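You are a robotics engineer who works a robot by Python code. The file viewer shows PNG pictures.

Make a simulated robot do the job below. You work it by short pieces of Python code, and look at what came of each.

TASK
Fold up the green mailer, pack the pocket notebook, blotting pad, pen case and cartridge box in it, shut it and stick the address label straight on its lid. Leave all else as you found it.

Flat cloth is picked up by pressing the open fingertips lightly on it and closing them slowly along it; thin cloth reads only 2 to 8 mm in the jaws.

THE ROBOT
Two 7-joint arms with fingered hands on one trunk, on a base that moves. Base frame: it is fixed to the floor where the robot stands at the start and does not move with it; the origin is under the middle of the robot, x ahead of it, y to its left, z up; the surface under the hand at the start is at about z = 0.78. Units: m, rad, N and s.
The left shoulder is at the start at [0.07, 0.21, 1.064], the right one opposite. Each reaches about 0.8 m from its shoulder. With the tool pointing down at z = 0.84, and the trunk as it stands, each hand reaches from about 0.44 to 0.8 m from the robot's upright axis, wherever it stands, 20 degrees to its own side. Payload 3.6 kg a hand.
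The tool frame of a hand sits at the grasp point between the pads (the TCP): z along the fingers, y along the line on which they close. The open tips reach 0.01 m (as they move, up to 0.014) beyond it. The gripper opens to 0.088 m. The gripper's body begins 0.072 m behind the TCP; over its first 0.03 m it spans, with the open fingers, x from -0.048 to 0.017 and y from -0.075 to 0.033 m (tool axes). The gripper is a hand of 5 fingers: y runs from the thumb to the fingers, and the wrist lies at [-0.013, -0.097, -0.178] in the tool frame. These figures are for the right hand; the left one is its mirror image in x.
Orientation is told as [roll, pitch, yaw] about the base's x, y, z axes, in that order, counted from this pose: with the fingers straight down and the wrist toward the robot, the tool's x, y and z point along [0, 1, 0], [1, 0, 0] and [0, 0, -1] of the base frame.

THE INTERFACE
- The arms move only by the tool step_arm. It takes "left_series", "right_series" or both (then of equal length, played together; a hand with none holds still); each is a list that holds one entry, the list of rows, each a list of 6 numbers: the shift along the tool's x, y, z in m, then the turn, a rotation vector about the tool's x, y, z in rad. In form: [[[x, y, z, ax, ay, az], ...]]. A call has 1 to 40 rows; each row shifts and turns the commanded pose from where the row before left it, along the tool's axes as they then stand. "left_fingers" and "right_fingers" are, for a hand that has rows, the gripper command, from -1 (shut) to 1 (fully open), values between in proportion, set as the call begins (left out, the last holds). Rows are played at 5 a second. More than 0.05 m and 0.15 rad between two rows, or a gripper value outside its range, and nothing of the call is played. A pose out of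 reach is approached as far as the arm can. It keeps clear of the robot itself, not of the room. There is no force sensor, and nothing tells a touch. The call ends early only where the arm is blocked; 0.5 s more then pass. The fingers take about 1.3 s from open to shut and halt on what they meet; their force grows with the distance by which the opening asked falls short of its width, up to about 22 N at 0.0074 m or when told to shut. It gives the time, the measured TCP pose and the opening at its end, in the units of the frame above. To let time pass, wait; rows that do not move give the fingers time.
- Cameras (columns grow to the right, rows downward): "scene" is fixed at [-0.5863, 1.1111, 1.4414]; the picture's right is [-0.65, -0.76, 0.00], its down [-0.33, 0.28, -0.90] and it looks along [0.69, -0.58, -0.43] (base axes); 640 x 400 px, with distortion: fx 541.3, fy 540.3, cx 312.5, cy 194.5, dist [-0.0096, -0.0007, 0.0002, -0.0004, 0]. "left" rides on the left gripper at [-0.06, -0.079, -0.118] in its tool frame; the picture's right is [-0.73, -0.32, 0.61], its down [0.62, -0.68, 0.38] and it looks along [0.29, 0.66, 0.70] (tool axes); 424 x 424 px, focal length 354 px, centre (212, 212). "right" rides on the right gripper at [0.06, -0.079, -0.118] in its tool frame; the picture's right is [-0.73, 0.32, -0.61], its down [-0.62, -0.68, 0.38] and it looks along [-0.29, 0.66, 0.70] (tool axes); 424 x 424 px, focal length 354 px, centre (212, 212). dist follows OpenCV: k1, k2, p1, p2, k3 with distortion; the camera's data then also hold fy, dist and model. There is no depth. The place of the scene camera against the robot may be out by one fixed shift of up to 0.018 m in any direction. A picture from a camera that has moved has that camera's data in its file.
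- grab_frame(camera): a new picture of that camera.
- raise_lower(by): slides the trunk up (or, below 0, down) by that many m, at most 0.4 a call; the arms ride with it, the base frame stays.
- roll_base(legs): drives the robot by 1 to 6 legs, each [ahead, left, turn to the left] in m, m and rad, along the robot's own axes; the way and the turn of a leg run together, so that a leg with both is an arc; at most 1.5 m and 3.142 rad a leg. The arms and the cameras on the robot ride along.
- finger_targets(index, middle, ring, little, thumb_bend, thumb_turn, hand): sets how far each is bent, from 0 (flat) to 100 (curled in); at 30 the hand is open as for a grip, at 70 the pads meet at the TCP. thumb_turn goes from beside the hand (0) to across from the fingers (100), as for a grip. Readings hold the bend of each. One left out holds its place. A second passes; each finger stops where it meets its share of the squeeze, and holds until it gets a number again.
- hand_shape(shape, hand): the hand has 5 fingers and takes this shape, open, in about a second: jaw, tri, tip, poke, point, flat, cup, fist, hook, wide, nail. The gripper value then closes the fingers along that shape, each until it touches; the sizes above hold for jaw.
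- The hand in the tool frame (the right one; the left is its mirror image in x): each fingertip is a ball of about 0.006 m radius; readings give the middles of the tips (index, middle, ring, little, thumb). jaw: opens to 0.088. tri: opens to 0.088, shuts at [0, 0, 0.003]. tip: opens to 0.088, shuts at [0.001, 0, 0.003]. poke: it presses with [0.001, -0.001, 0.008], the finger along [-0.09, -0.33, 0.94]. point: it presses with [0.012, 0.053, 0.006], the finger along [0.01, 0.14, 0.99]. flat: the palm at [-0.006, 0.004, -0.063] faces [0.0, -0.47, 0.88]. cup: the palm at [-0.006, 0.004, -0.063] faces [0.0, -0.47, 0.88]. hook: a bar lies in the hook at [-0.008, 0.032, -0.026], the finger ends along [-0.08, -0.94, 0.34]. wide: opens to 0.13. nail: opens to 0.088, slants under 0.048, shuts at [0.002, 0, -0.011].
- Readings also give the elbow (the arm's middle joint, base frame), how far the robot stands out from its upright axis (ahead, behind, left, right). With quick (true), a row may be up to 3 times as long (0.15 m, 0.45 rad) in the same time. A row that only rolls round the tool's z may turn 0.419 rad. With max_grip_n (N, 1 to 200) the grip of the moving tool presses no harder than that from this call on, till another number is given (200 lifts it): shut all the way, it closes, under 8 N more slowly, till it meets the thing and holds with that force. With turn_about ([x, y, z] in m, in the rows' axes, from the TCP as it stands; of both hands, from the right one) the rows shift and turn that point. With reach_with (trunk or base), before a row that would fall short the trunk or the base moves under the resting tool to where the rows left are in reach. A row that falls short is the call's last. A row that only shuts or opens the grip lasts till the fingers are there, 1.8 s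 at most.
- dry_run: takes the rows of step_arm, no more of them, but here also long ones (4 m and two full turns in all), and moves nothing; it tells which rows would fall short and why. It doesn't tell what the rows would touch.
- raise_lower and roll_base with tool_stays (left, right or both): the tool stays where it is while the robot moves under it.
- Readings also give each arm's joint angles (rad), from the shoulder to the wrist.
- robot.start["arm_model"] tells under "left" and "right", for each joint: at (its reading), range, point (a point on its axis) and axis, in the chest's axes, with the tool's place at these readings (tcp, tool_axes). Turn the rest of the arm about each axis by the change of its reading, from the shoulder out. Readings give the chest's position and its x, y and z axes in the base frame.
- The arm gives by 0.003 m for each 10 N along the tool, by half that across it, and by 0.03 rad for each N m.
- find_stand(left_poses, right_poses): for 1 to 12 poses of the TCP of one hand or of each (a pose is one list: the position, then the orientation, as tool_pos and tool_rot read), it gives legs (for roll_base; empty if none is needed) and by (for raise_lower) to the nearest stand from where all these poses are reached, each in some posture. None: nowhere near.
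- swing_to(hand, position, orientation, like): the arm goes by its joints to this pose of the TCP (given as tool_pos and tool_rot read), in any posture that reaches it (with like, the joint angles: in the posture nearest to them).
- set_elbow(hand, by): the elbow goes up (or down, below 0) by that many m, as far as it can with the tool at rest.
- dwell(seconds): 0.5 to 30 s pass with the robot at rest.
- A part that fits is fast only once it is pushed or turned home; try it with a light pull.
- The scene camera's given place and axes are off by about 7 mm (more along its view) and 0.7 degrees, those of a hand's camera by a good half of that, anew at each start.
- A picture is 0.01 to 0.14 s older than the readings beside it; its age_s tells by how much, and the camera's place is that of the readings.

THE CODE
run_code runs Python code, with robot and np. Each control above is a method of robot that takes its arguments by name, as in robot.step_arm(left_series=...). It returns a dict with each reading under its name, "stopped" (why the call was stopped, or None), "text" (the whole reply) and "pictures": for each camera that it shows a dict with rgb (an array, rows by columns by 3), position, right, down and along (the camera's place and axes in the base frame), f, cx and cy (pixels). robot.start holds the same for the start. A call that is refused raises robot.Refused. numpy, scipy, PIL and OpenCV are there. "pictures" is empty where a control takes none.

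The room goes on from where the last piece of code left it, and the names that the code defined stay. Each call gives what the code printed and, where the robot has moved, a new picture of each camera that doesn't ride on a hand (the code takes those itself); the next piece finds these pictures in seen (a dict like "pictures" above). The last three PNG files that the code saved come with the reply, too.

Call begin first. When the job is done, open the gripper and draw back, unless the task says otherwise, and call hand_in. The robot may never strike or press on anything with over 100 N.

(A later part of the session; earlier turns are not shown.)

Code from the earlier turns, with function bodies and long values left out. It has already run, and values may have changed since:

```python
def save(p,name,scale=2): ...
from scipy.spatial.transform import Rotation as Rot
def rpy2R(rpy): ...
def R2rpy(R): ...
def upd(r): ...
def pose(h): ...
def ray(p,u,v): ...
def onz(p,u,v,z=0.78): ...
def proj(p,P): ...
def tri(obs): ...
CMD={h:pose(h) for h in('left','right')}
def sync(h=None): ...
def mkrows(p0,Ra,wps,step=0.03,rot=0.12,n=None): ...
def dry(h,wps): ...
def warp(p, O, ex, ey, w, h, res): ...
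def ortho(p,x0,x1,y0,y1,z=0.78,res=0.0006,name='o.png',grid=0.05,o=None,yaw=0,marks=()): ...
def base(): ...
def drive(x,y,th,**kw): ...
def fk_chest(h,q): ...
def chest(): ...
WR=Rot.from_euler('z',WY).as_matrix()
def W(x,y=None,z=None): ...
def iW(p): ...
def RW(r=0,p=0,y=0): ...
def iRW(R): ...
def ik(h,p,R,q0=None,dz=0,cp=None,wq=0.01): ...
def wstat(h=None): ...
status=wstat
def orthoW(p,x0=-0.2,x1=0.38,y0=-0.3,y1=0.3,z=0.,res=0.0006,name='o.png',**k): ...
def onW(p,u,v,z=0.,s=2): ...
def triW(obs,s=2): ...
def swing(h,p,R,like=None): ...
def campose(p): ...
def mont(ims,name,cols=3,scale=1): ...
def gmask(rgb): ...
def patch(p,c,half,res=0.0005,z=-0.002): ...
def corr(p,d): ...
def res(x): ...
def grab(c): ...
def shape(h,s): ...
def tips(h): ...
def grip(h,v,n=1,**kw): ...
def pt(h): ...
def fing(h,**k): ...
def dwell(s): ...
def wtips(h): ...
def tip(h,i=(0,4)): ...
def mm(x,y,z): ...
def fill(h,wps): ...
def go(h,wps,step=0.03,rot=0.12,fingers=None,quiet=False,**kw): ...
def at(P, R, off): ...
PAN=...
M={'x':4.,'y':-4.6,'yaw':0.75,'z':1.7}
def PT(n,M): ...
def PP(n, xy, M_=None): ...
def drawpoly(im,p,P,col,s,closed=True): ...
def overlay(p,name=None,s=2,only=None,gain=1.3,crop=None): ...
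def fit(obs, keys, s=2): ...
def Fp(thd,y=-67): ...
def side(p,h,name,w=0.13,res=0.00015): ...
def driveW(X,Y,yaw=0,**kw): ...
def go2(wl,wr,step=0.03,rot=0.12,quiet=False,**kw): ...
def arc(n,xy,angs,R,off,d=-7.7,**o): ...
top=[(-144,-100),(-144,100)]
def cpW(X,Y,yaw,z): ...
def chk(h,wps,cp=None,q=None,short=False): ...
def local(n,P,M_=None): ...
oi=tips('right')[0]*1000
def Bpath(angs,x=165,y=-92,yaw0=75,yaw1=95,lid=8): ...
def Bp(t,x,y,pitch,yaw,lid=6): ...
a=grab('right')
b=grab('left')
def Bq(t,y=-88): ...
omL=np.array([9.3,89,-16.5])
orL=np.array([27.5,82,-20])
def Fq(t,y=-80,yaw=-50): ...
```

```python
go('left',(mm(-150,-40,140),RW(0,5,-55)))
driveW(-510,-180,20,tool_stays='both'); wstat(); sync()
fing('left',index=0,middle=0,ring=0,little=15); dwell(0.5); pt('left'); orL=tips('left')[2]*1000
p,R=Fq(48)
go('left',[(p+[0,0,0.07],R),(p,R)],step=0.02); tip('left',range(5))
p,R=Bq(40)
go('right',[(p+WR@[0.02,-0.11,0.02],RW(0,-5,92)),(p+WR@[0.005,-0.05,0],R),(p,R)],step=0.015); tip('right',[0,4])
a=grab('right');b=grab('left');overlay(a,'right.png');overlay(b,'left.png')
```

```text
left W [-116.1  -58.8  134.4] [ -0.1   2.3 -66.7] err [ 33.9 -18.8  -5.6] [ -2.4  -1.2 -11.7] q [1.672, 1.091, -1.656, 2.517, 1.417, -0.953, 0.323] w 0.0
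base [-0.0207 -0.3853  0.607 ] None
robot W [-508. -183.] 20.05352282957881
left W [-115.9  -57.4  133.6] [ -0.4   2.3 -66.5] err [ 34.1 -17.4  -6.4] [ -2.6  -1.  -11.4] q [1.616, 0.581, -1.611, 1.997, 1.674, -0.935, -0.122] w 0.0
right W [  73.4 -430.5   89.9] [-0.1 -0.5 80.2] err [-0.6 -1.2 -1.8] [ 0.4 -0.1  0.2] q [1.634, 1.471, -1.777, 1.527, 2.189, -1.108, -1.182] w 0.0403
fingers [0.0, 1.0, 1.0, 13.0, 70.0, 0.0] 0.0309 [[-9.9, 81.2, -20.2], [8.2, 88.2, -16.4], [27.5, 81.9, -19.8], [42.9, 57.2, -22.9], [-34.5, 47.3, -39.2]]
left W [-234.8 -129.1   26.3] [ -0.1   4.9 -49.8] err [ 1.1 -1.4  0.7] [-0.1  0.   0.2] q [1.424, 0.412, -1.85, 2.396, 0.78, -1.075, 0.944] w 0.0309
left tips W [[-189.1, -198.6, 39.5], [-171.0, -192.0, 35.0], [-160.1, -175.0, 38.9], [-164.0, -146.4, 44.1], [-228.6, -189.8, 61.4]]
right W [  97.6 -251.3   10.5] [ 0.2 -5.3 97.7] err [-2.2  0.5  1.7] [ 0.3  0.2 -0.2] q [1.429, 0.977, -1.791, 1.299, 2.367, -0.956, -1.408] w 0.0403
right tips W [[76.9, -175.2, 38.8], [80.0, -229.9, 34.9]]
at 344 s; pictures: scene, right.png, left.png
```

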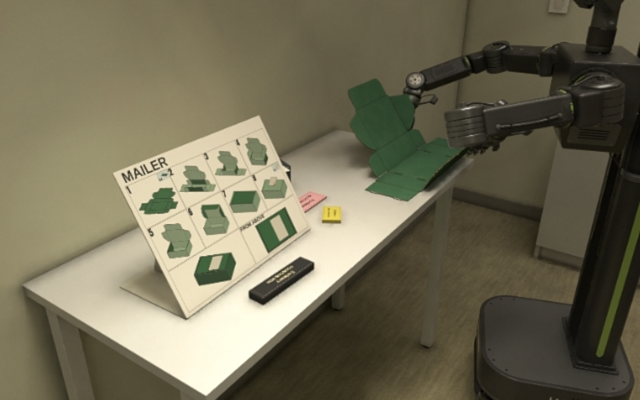

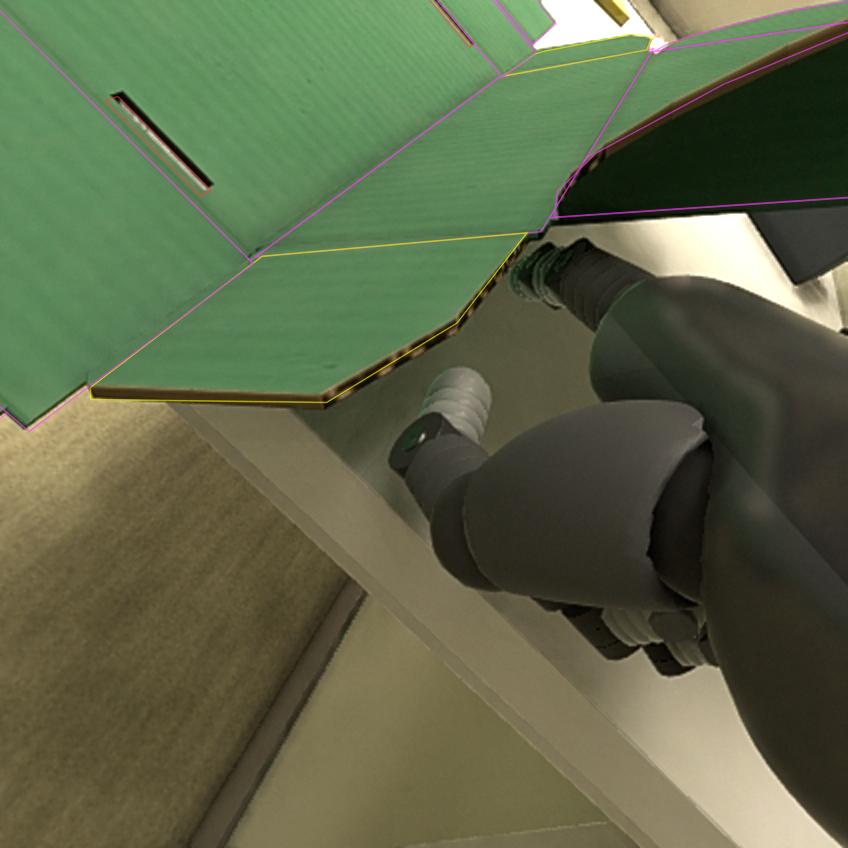

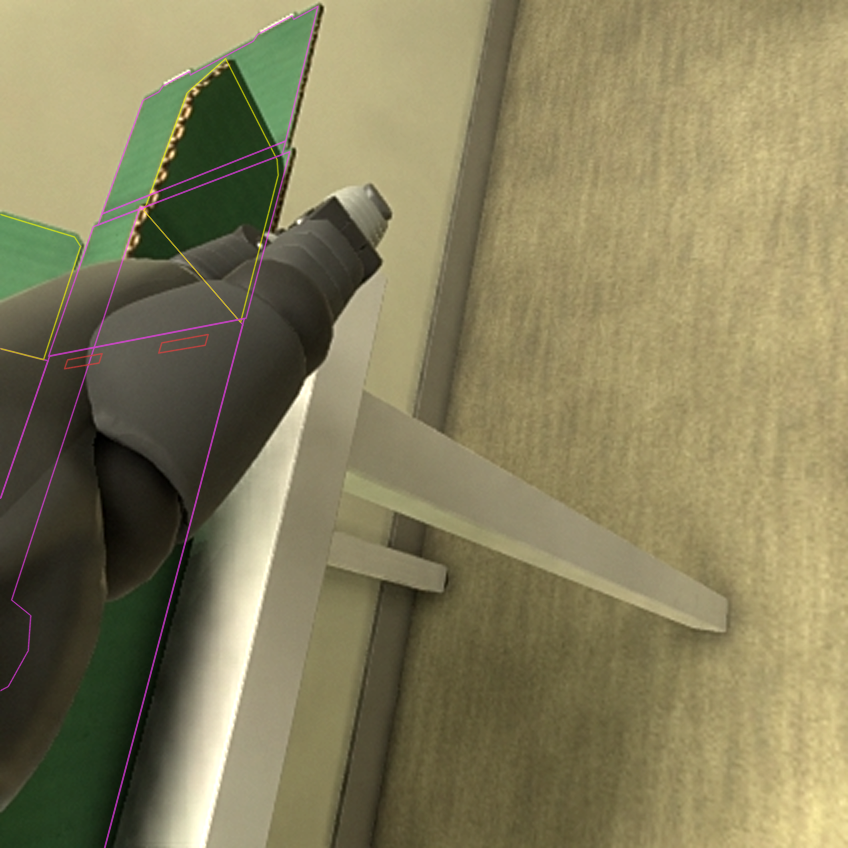

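```python
angs=list(range(55,106,5))
go2([Fq(t+max(0,(90-t)*0.2)) for t in angs],[Bq(t) for t in angs],step=0.006); tip('left',[2]);tip('right',[0])
M['B']=105;M['F']=105
a=grab('right');b=grab('left');overlay(a,'right.png');overlay(b,'left.png')
```

```text
left W [-187.8 -127.8   46.3] [ -0.2   4.8 -50.4] err [-2.2 -1.3  1.1] [-0.3  0.  -0.4] q [1.489, 0.398, -1.801, 2.253, 0.946, -0.99, 0.799] w 0.0309
right W [  44.8 -256.1   73.9] [  0.1  19.5 101.6] err [-0.1 -0.6  2.2] [ 0.2  0.1 -0.4] q [1.806, 0.974, -2.014, 1.702, 1.901, -1.091, -0.82] w 0.0377
left tips W [[-109.8, -171.2, 61.4]]
right tips W [[21.4, -180.5, 63.9]]
at 349 s; pictures: scene, right.png, left.png
```

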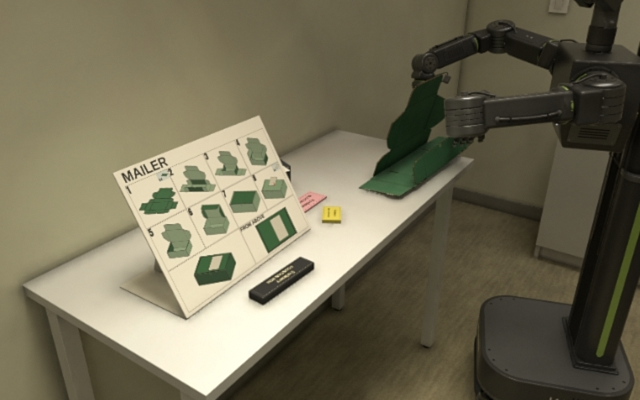

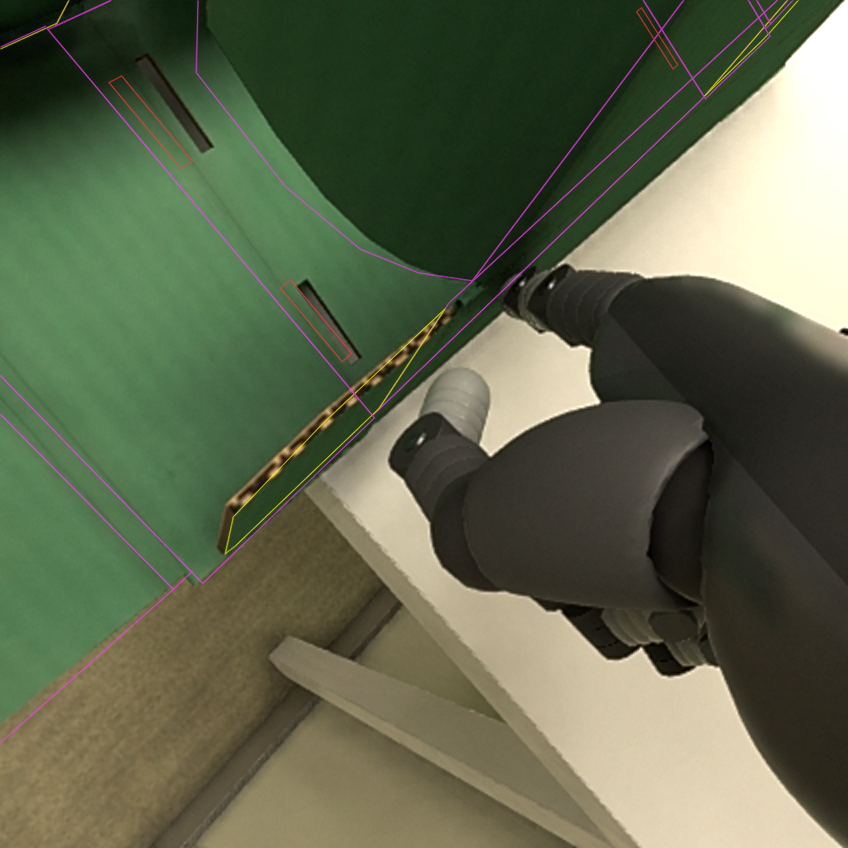

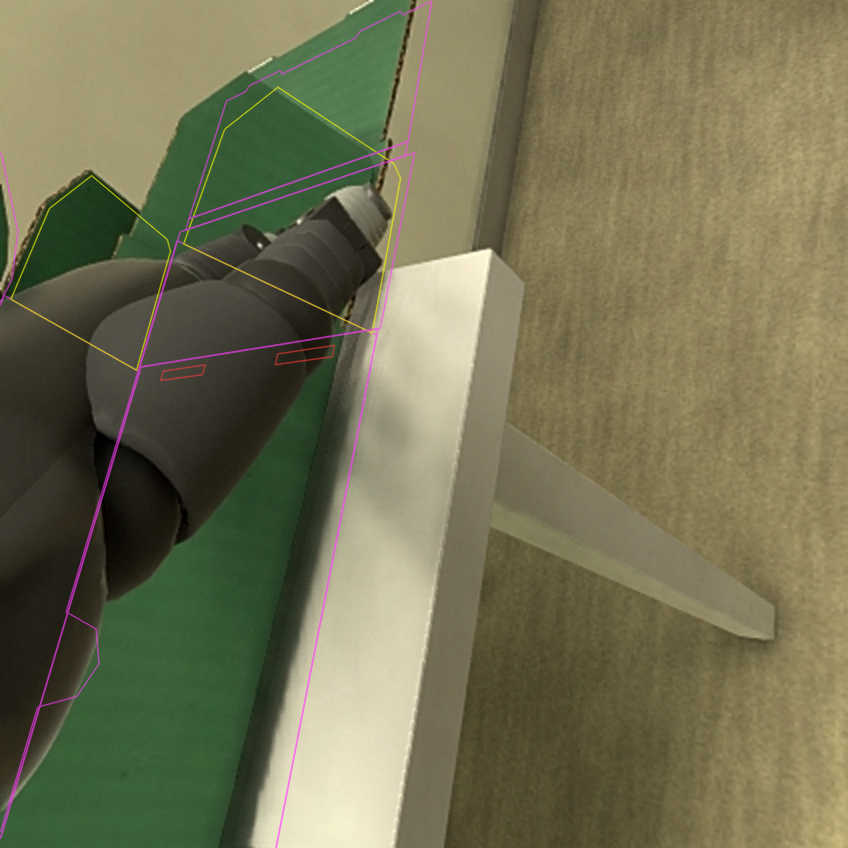

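```python
_PT=PT
M['roll']=0.;M['pitch']=0.
def PT(n,M):
    if n=='base':
        return Rot.from_euler('xyz',[M['roll'],M['pitch'],M['yaw']],degrees=True).as_matrix(),np.array([M['x'],M['y'],M['z']])
    par,hp,ax,_=PAN[n]; R,t=PT(par,M); hp=np.array([*hp,0.])
    Q=Rot.from_rotvec(np.array([*ax,0.])*np.radians(M[n])).as_matrix()
    return R@Q, t+R@(hp-Q@hp)
M0=dict(M)
fit([(a,'base',(-52.5,-111.7),142,57),(a,'base',(-22.5,-111.7),208,150),(a,'base',(22.5,-111.7),301,283),(a,'base',(52.5,-111.7),356,360),(a,'oR',(73,-191),195,584),(a,'eBR',(127.5,-182),228,503),(b,'iR',(66,-268.5),181,116),(b,'iR',(-37.5,-270),360,6),(b,'eBR',(127.5,-182),91,170),(b,'oR',(-73,-191),390,141),(b,'base',[(-72,-100,-1.7),(-72,100,-1.7)],220,845),(b,'base',[(-72,-100,-1.7),(-72,100,-1.7)],333,400),(a,'base',[(72,-100,-1.7),(72,100,-1.7)],780,68),(b,'eFR',(-127.5,-182),245,72)],['x','y','z','roll','pitch','yaw','B','F'])
overlay(a,'right.png');overlay(b,'left.png')
print(local('base',wtips('left')*1000),local('base',wtips('right')[0]*1000))
```

```text
{'x': -41.2, 'y': -88.7, 'z': 10.5, 'roll': -0.2, 'pitch': 3.1, 'yaw': -0.4, 'B': 113.6, 'F': 101.0} res [ -1.4   1.6   0.4   1.7   1.6  -0.8   3.3  -0.1   7.2   1.3   0.2  -1.4
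  18.6 -11.6   1.1   1.3  -2.1  -0.3  -1.1  -0.    2.7  -1.6   3.4  -1.6
  -1.5]
[[-103.4227 -109.7293   43.3307]
 [ -85.0729 -103.2022   39.9057]
 [ -70.7844  -82.989    46.9027]
 [ -78.4484  -57.663    49.3736]
 [-144.024  -100.8773   63.0423]] [ 60.1335 -91.4697  56.4644]
at 349 s; pictures: right.png, left.png
```

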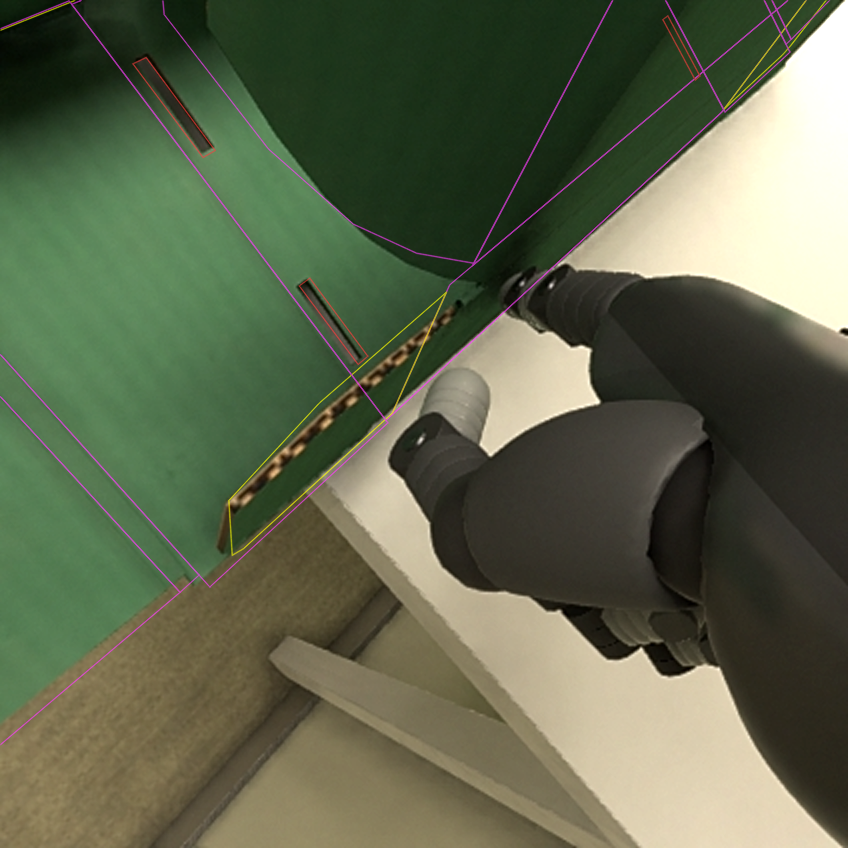

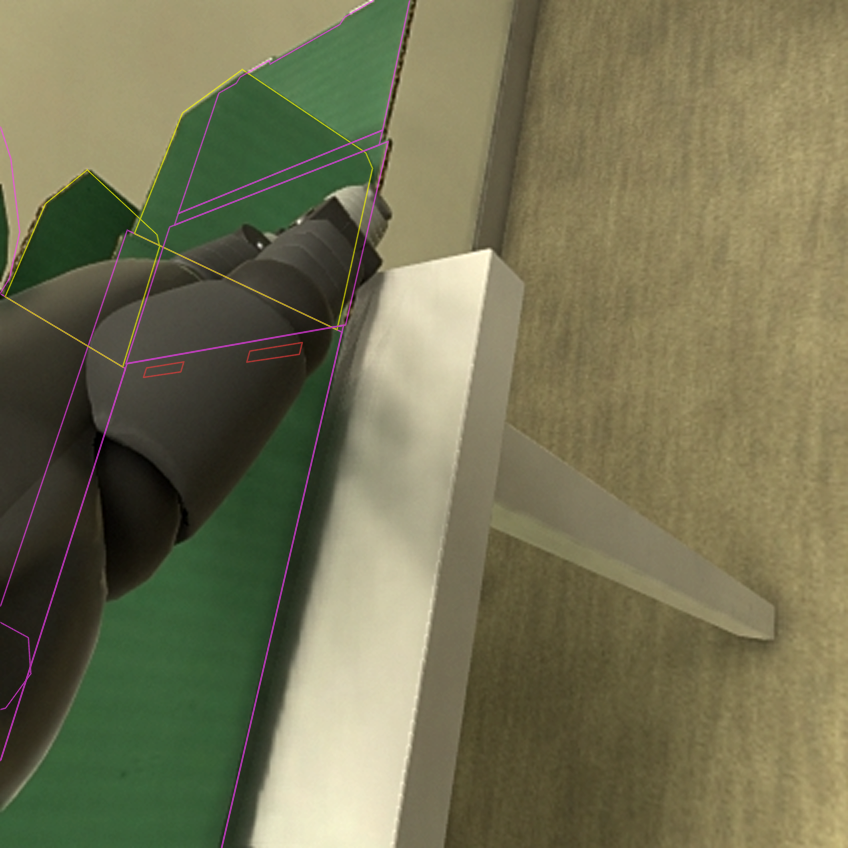

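```python
M['B']=111.5
cF=local('F',wtips('left')[2]*1000); cB=local('B',wtips('right')[0]*1000); print(cF,cB)
oi=tips('right')[0]*1000; orL=tips('left')[2]*1000
Ms=dict(M); Mt=dict(M,z=1.7,pitch=0,roll=0,x=-43,F=125,B=124)
wl=[];wr=[]
for f in np.linspace(0.2,1,5):
    Mi={k:Ms[k]+(Mt[k]-Ms[k])*f for k in Ms}
    wl.append(at(PP('F',cF,Mi),RW(0,5+5*f,-50),orL)); wr.append(at(PP('B',cB,Mi),RW(0,19.5+10*f,102),oi))
go2(wl,wr,step=0.004); M.update(Mt); tip('left',[2]);tip('right',[0])
a=grab('right');b=grab('left');overlay(a,'right.png');overlay(b,'left.png')
```

```text
[-118.2761  -82.989    -7.7371] [128.8846 -91.4697  -9.6535]
left W [-177.  -129.1   37.9] [  0.2   9.8 -50.6] err [-2.8 -1.4  1.4] [-0.  -0.3 -0.7] q [1.504, 0.326, -1.824, 2.154, 1.037, -1.005, 0.742] w 0.0309
right W [  26.2 -251.7   80.5] [ -0.5  29.  101.4] err [-1.7  1.4  2.7] [ 0.6 -0.3 -0.4] q [1.859, 0.908, -2.061, 1.789, 1.768, -1.161, -0.628] w 0.0392
left tips W [[-101.2, -183.0, 50.7]]
right tips W [[1.0, -176.1, 58.0]]
at 351 s; pictures: scene, right.png, left.png
```

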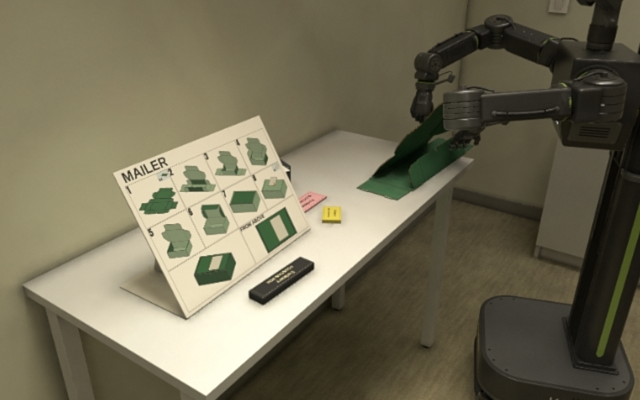

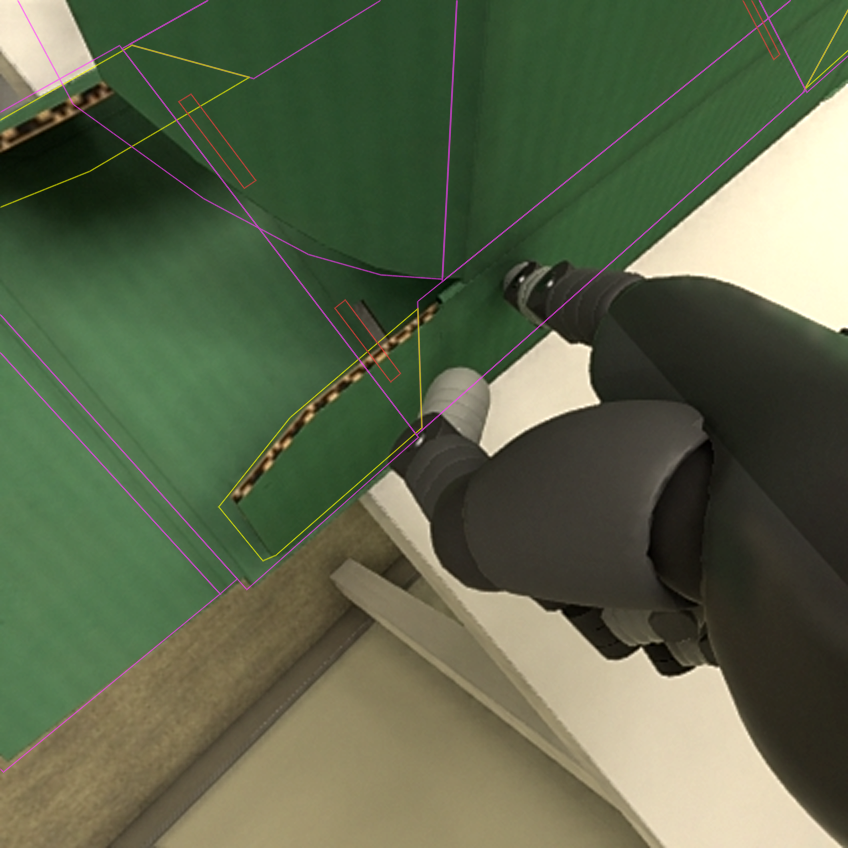

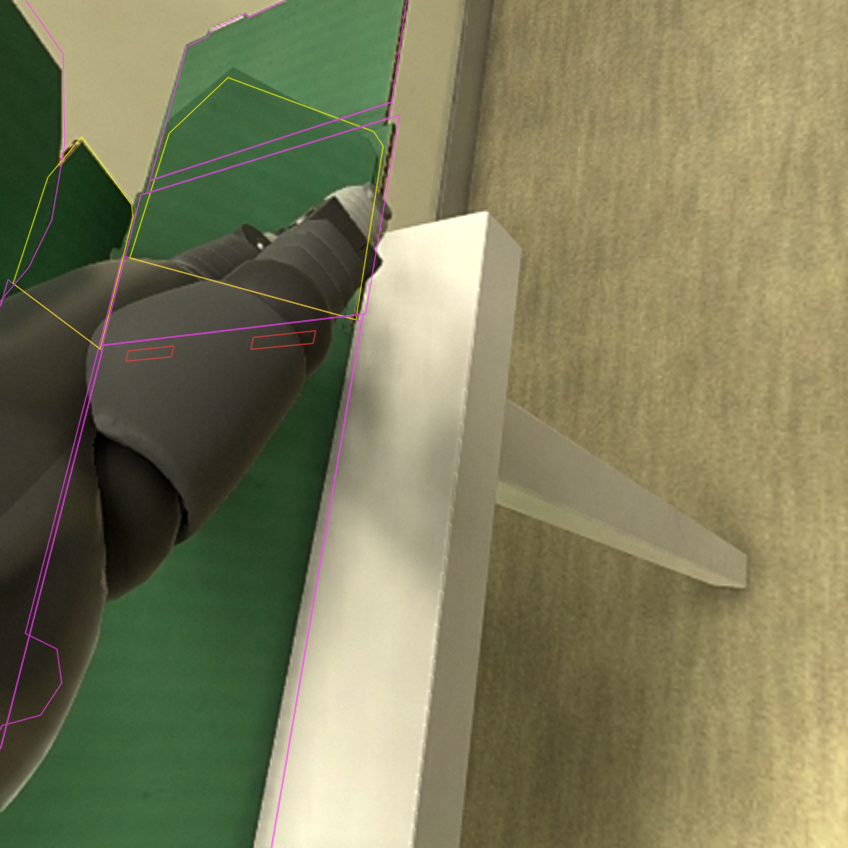

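```python
fit([(a,'base',(22.5,-111.7),360,302),(a,'oR',(73,-191),250,584),(a,'eBR',(127.5,-182),234,500),(a,'lid',(146,-107),461,281),(b,'iR',(66,-268.5),185,44),(b,'eBR',(127.5,-182),81,137),(b,'oR',(-73,-191),395,123),(b,'base',[(-72,-100,-1.7),(-72,100,-1.7)],254,845),(b,'base',[(-72,-100,-1.7),(-72,100,-1.7)],338,400),(a,'base',[(72,-100,-1.7),(72,100,-1.7)],820,100),(b,'eFR',(-127.5,-182),233,68),(b,'eFR',(-140,-157),171,120),(a,'eFR',[(-142,-115.5),(-140,-157)],55,118)],['x','y','z','roll','pitch','yaw','B','F'])
```

```text
{'x': -38.4, 'y': -85.2, 'z': 4.7, 'roll': 0.6, 'pitch': -0.4, 'yaw': -1.7, 'B': 123.3, 'F': 114.7} res [-3.6 -0.   1.4  1.1 -2.6  1.6 -1.1 -0.7  0.7  2.1 -3.4  1.1  0.1  2.3
 -0.2  2.  -0.3 -1.8  0.4 -2.1  1.1 -1.4]
at 351 s; pictures: none, as the robot has not moved
```

```python
p,R=CMD['left']
go('left',(p+WR@[0.008,0,-0.007],R),step=0.003); tip('left',range(4))
a1=grab('right');b1=grab('left')
pl,Rl=CMD['left'];pr,Rr=CMD['right']
go2([(pl+WR@[-0.018,0,0.012],Rl),(pl+WR@[-0.045,0,0.015],Rl)],[(pr+WR@[0.018,0,0.012],Rr),(pr+WR@[0.045,0,0.015],Rr)],step=0.005)
go2([(pl+WR@[-0.045,0,0.1],Rl)],[(pr+WR@[0.055,-0.16,0.04],RW(0,10,90))],step=0.02)
M.update(F=90,B=90,z=1.7,roll=0,pitch=0)
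a=grab('right');b=grab('left');overlay(a,'right.png');overlay(b,'left.png')
```

```text
left W [-168.8 -127.9   30.2] [  0.2   9.6 -50.2] err [-2.5 -0.2  0.7] [-0.2 -0.4 -0.3] q [1.492, 0.321, -1.831, 2.115, 1.035, -0.99, 0.719] w 0.0309
left tips W [[-123.1, -198.4, 36.6], [-105.1, -191.7, 31.7], [-94.8, -180.5, 38.3], [-97.8, -146.1, 42.8]]
left W [-212.7 -128.2   45. ] [  0.1   9.9 -50. ] err [-1.4 -0.4  0.5] [-0.  -0.2 -0. ] q [1.499, 0.351, -1.815, 2.288, 0.981, -1.082, 0.853] w 0.0309
right W [  71.3 -252.6   95.2] [  0.3  29.5 102.2] err [-1.6  0.5  2.4] [-0.   0.3  0. ] q [1.831, 0.841, -2.011, 1.576, 1.843, -1.232, -0.78] w 0.0404
left W [-212.3 -127.6  129.2] [  0.1   9.9 -50. ] err [-1.   0.1 -0.3] [-0.  -0.2 -0. ] q [1.693, 0.372, -1.618, 2.33, 1.311, -1.148, 0.81] w 0.0309
right W [  81.7 -412.8  120.1] [-0.1  9.9 90. ] err [-1.2  0.3  2.3] [ 0.1 -0.1  0. ] q [1.883, 1.332, -1.941, 1.503, 2.075, -1.29, -1.14] w 0.0401
at 358 s; pictures: scene, right.png, left.png
```

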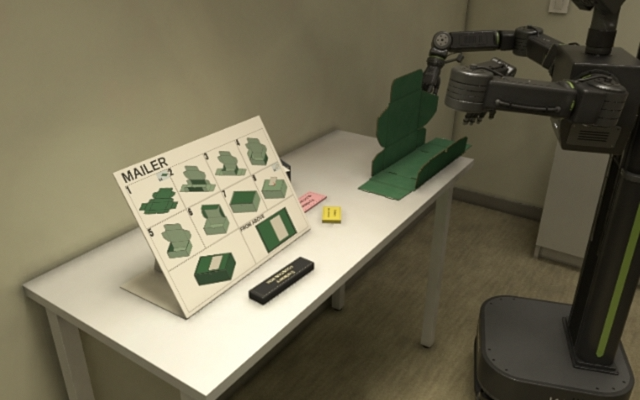

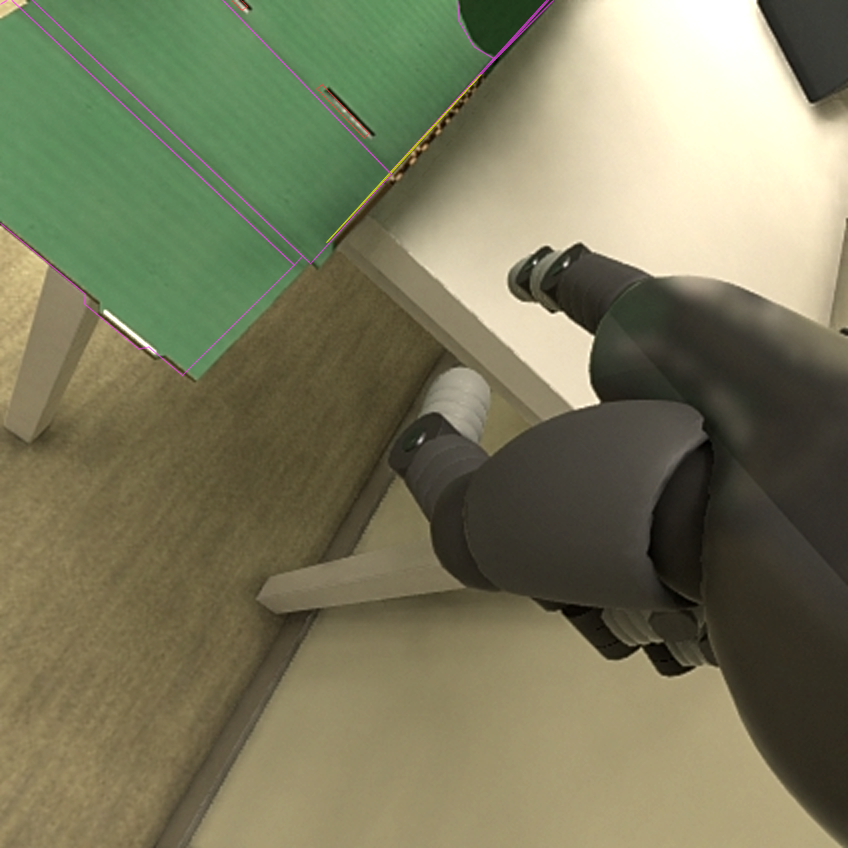

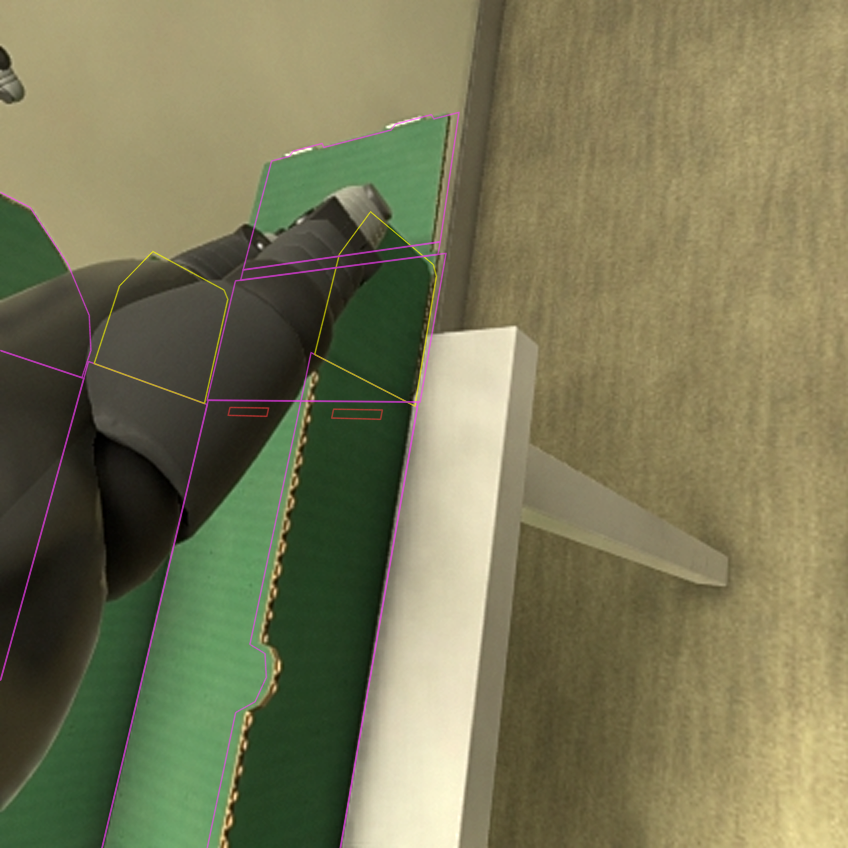

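```python
go('left',(mm(-110,-20,190),RW(0,15,-55)),step=0.04)
go('right',(mm(-70,-330,170),RW(0,10,70)),step=0.04)
shape('right','flat')
a=grab('right');b=grab('left');overlay(a,'right.png');overlay(b,'left.png')
```

```text
left W [-111.9  -19.5  192.3] [ -0.1  14.8 -55. ] err [-1.9  0.5  2.3] [-0.2 -0.1  0. ] q [1.782, 0.546, -1.567, 1.918, 1.752, -1.229, 0.068] w 0.0309
right W [ -72.1 -331.4  169.3] [ 0.1 10.  70.1] err [-2.1 -1.4 -0.7] [0.  0.1 0.1] q [1.991, 1.606, -1.792, 2.32, 1.765, -1.258, -0.15] w 0.0401
at 362 s; pictures: scene, right.png, left.png
```

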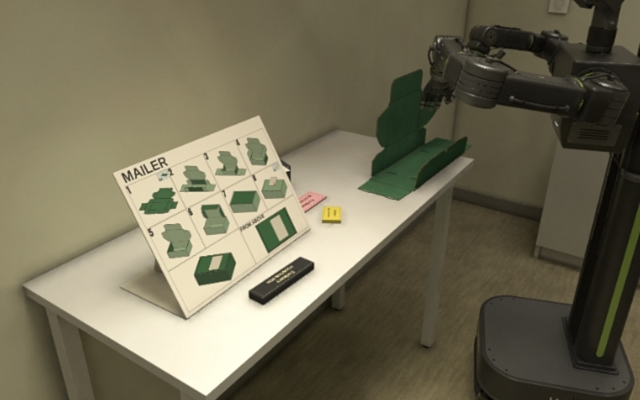

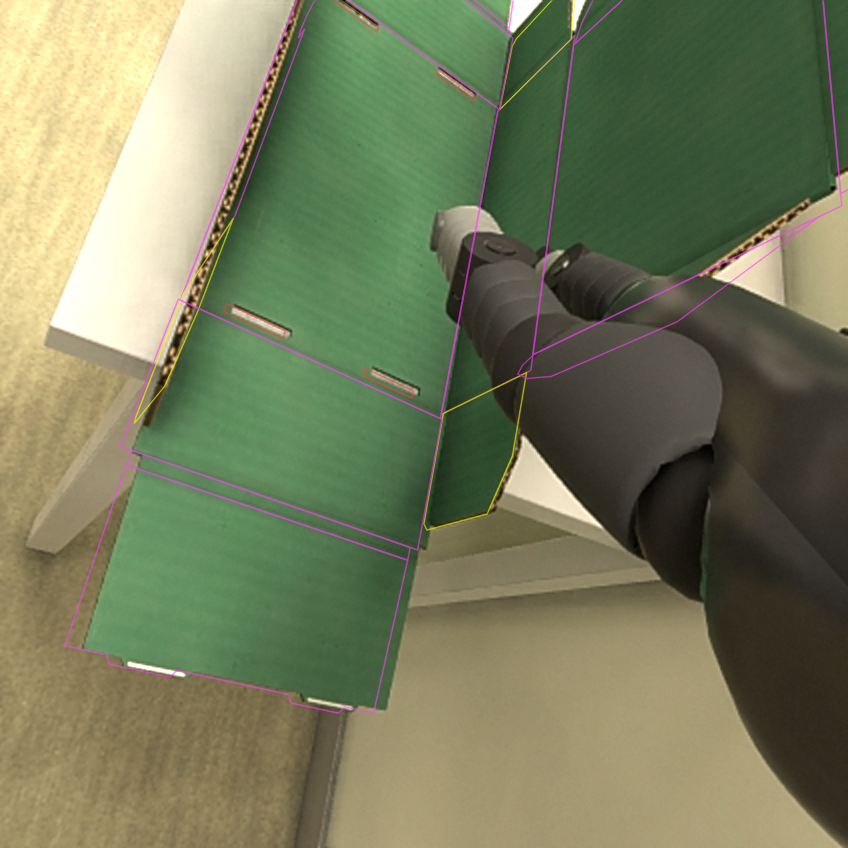

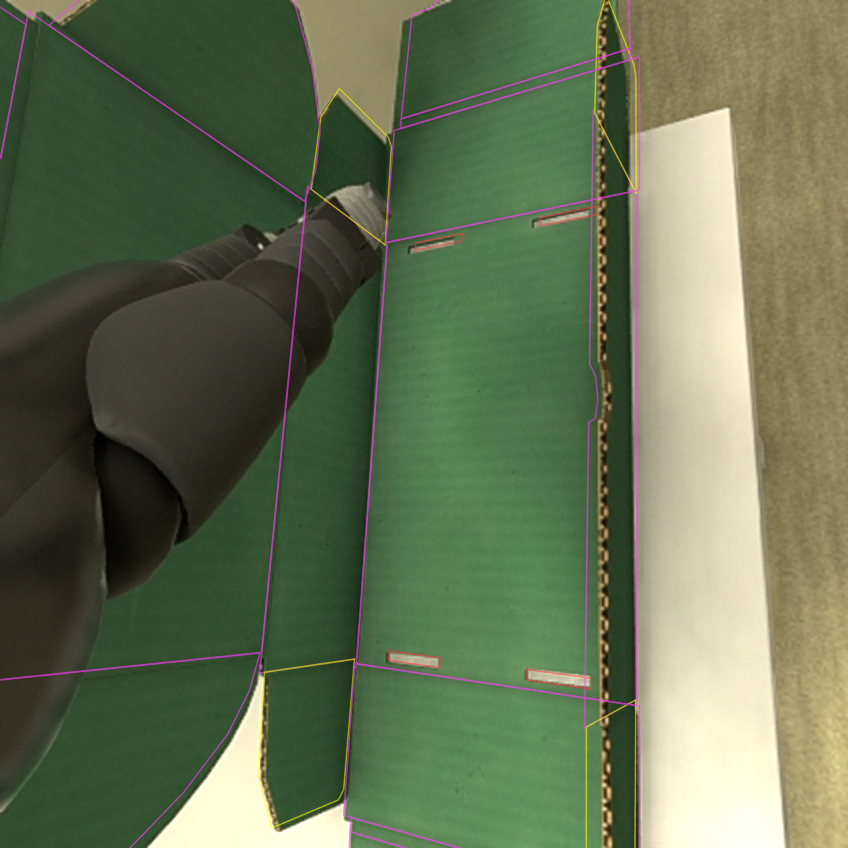

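```python
fit([(a,'base',(37.5,-111.7),395,381),(a,'base',(-37.5,-111.7),260,320),(a,'base',(37.5,111.7),456,84),(a,'iR',(66,-268.5),386,709),(a,'iR',(-66,-268.5),85,648),(a,'lid',(284,-107),833,188),(a,'eBR',(127.5,-182),493,512),(b,'base',(37.5,111.7),413,660),(b,'base',(-37.5,111.7),558,678),(b,'base',(-37.5,-111.7),561,219),(b,'F',(-144,11),601,422),(b,'F',top,604,800),(b,'eBL',(127.5,182),276,829),(b,'lid',(284,-107),40,13),(b,'dR',(204,-171),292,3)],['x','y','yaw','B','lid','dR','F'])
def dfl(phi,out=44,x=238):
    return (mm(*PP('dR',(x,-107-out,-0.85),{**M,'dR':phi})),RW(0,0,M['yaw']-phi))
chk('right',[dfl(37),dfl(0),dfl(-30)])
chk('left',[(mm(*PP('base',(-15,30,4.5))),RW(0,0,-85))])
```

```text
{'x': -36.4, 'y': -84.1, 'yaw': -0.8, 'B': 91.8, 'lid': -0.5, 'dR': 32.9, 'F': 84.8} res [-0.1  0.9  1.2  1.7  0.1 -0.1 -0.2  0.5 -1.6  0.3 -1.6  1.1 -0.2 -0.6
 -0.   1.  -0.3  0.9 -0.2 -0.4  0.2 -0.5 -0.3 -0.3  2.7 -1.2 -1.2 -0.3
  1.1]
[   3. -227.  167.] [  0.   0. -38.] [ 2.48  0.46 -2.55  2.13  1.58 -1.27  2.35] 0.000 0.000 m0.02 el [-146. -404.  519.] wr [ -81. -178.  345.]
[  30. -236.  168.] [ 0.  0. -1.] [ 2.24  0.96 -2.23  2.21  1.15 -1.28  1.65] 0.000 0.000 m0.13 el [-132. -523.  418.] wr [ -67. -247.  345.]
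[  52. -230.  168.] [ 0.  0. 29.] [ 1.85  1.15 -1.78  2.09  1.2  -1.11  0.89] 0.000 0.000 m0.30 el [-138. -559.  346.] wr [ -27. -288.  346.]
[-51. -54.   6.] [  0.   0. -85.] [ 1.31  0.38 -1.6   1.46  1.85 -0.97 -0.93] 0.000 0.000 m0.44 el [-276.  219.  235.] wr [-47.  44. 184.]
at 362 s; pictures: none, as the robot has not moved
```

```python
def go(h,wps,step=0.03,rot=0.12,fingers=None,quiet=False,tol=0.012,**kw):
    wps=fill(h,wps); rows=mkrows(*CMD[h],wps,step,rot)
    for i in range(0,len(rows),40):
        a={h+'_series':[rows[i:i+40]]}
        if fingers is not None and i==0: a[h+'_fingers']=float(fingers)
        r=upd(robot.step_arm(**a,**kw))
        if r['stopped']:
            print('STOPPED',h,r['stopped']); CMD[h]=wps[-1]; status(h); sync(h); raise RuntimeError('stopped')
    CMD[h]=wps[-1]
    if np.linalg.norm(pose(h)[0]-CMD[h][0])>tol:
        status(h); print([l for l in r['text'].split('\n') if ':' not in l[:26] or 'short' in l]); sync(h); raise RuntimeError('fell short')
    if not quiet: status(h)
    return True
go('right',(mm(-90,-330,240),RW(0,5,40)),step=0.04)
driveW(-560,-84,0,tool_stays='both'); r=upd(robot.raise_lower(by=0.03,tool_stays='both')); sync(); wstat()
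shape('left','jaw'); shape('right','jaw'); grip('right',-0.2); pt('right')
Rl=RW(0,0,-80+M['yaw'])
go('left',[(mm(*PP('base',(-8,42,130))),Rl),(mm(*PP('base',(-2,42,20))),Rl)],step=0.02)
go('left',(mm(*PP('base',(-2,42,5))),Rl),step=0.005); tip('left',range(5))
p,R=dfl(33)
go('right',[(p+WR@[-0.02,-0.03,0.07],RW(0,0,0)),(p+[0,0,0.05],R)],step=0.03)
a=grab('right');b=grab('left');overlay(a,'right.png');overlay(b,'left.png')
```

```text
right W [ -91.9 -330.5  240.3] [ 0.3  4.9 40. ] err [-1.9 -0.5  0.3] [0.3 0.2 0. ] q [2.093, 1.653, -1.592, 2.482, 1.67, -1.414, 0.524] w 0.0002
base [-0.098  -0.3008  0.257 ] None
robot W [-561.  -82.] 0.0
left W [-111.7  -20.7  191.2] [  0.2  14.8 -55.2] err [0. 0. 0.] [0. 0. 0.] q [1.742, 0.679, -1.655, 1.988, 1.562, -1.176, 0.37] w 0.0309
right W [ -92.5 -331.6  239.6] [ 0.1  5.1 39.9] err [0. 0. 0.] [0. 0. 0.] q [1.78, 1.262, -1.564, 2.035, 1.667, -1.168, 0.094] w 0.0002
jaw [54.0, 54.0, 54.0, 54.0, 54.0, 100.0] 0.0355 [[5.2, 22.7, 2.8], [-8.6, 22.9, 3.2], [-22.7, 23.8, -0.3], [-35.6, 24.7, -11.1], [-0.3, -23.9, 2.6]]
left W [-36.2 -42.2  22.9] [  0.1   0.  -80.7] err [ 1.6 -0.1  1.2] [ 0.  -0.1  0.1] q [1.274, 0.574, -1.606, 1.497, 1.705, -0.798, -0.639] w 0.0803
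left W [-37.4 -42.2  11.3] [  0.2  -0.7 -80.7] err [ 0.4 -0.1  4.6] [-0.7 -0.3  0.1] q [1.253, 0.565, -1.62, 1.473, 1.719, -0.761, -0.674] w 0.0797
left tips W [[-34.7, -92.0, 9.9], [-20.6, -88.9, 8.3], [-6.9, -89.2, 12.4], [6.1, -83.8, 28.0], [-44.9, 7.4, 9.6]]
right W [   6.3 -228.5  219.5] [  0.1   0.  -33.6] err [0.5 0.5 2.4] [ 0.1 -0.1  0.2] q [2.068, 0.525, -2.075, 1.775, 1.3, -1.388, 1.831] w 0.0355
at 382 s; pictures: scene, right.png, left.png
```

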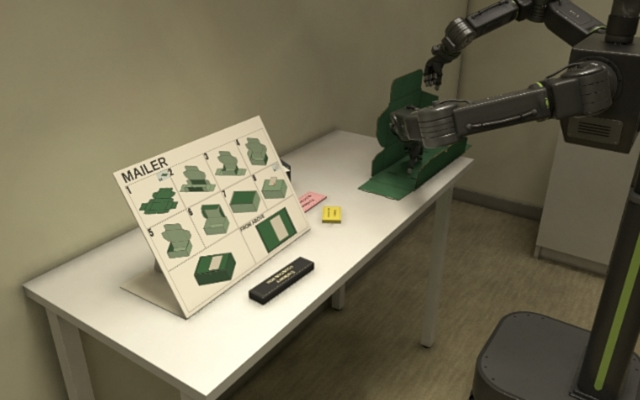

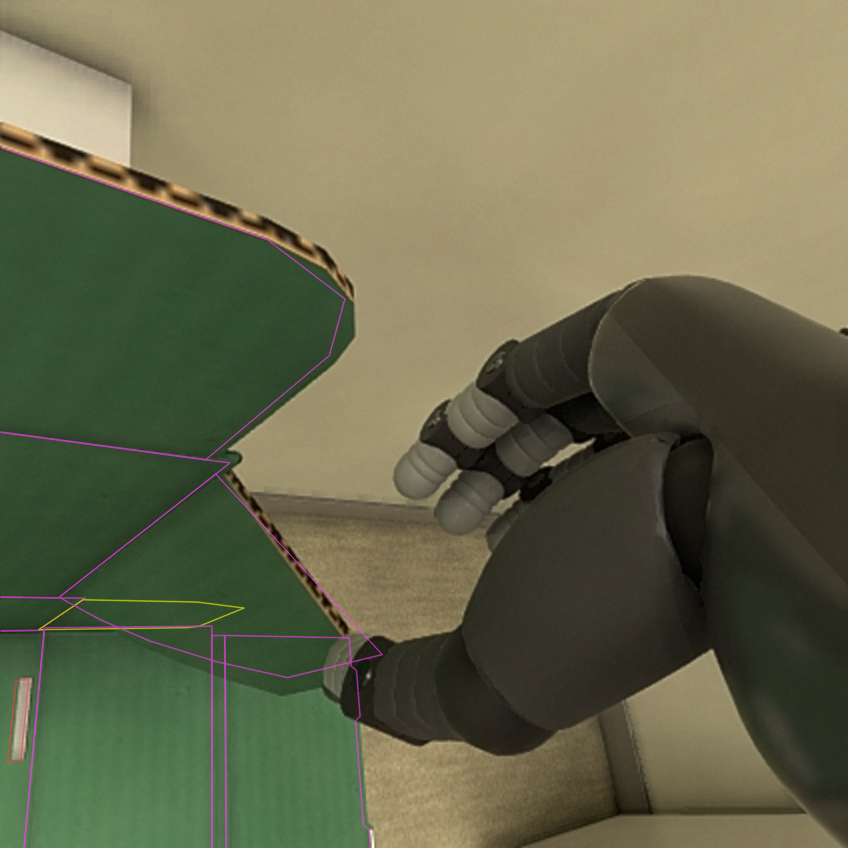

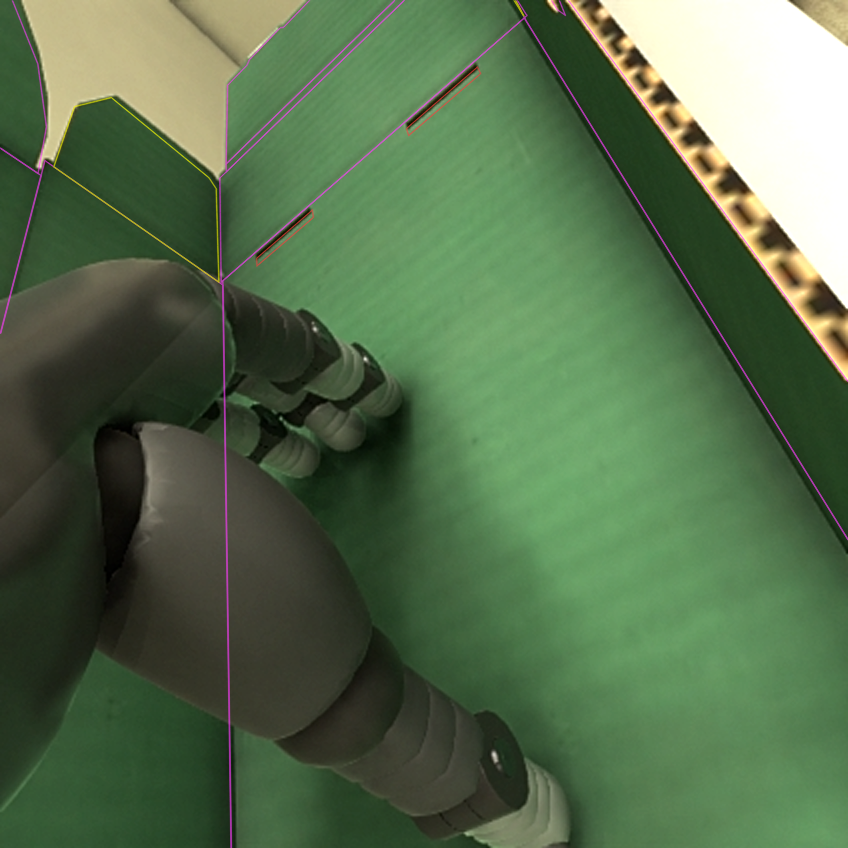

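```python
M['dR']=36
p,R=dfl(36); go('right',(p,R),step=0.012)
grip('right',-1,max_grip_n=15); pt('right')
def dfl2(phi,g): 
    p,R=dfl(phi); return p,RW(0,0,M['yaw']-phi+g)
ims=[]
for seg in ([(28,8),(18,15),(8,20),(0,22)],[(-8,24),(-16,25),(-24,25)]):
    go('right',[dfl2(*s_) for s_ in seg],step=0.004,rot=0.08); M['dR']=seg[-1][0]; pt('right')
    ims+=[overlay(grab('right'),s=1.5),overlay(grab('left'),s=1.5)]
mont(ims,'m.png',cols=2)
```

```text
right W [   3.5 -228.   170. ] [ -0.1   0.  -36.6] err [-0.5 -0.2  2.9] [-0.   0.   0.2] q [2.07, 0.436, -2.243, 1.78, 1.299, -1.271, 1.993] w 0.0355
jaw [69.0, 72.0, 72.0, 72.0, 69.0, 100.0] 0.0001 [[10.4, 0.0, 3.2], [-10.6, 0.2, 2.9], [-22.7, -0.7, 0.3], [-35.9, 0.2, -10.2], [2.1, -9.1, 2.6]]
right W [  30.6 -236.4  169.4] [-0.3 -0.4 21.1] err [ 0.8 -0.4  1.7] [-0.1 -0.5 -0.1] q [1.969, 0.731, -2.135, 1.728, 1.361, -0.717, 0.773] w 0.0001
jaw [68.0, 71.0, 73.0, 72.0, 69.0, 100.0] 0.0001 [[5.7, 5.0, 3.9], [-8.7, 1.2, 3.9], [-22.9, -2.6, -0.5], [-35.9, 0.2, -10.2], [1.1, -7.4, 1.7]]
right W [  48.3 -231.4  170.2] [-0.4 -0.1 48. ] err [0.6 0.8 2.1] [-0.2 -0.3 -0.2] q [1.806, 0.728, -1.943, 1.48, 1.881, -0.737, -0.199] w 0.0001
jaw [67.0, 71.0, 73.0, 72.0, 69.0, 100.0] 0.0001 [[5.7, 5.0, 3.9], [-8.7, 1.2, 3.9], [-22.8, -3.7, -1.5], [-35.9, 0.2, -10.2], [0.8, -6.5, 2.1]]
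at 393 s; pictures: scene, m.png
```

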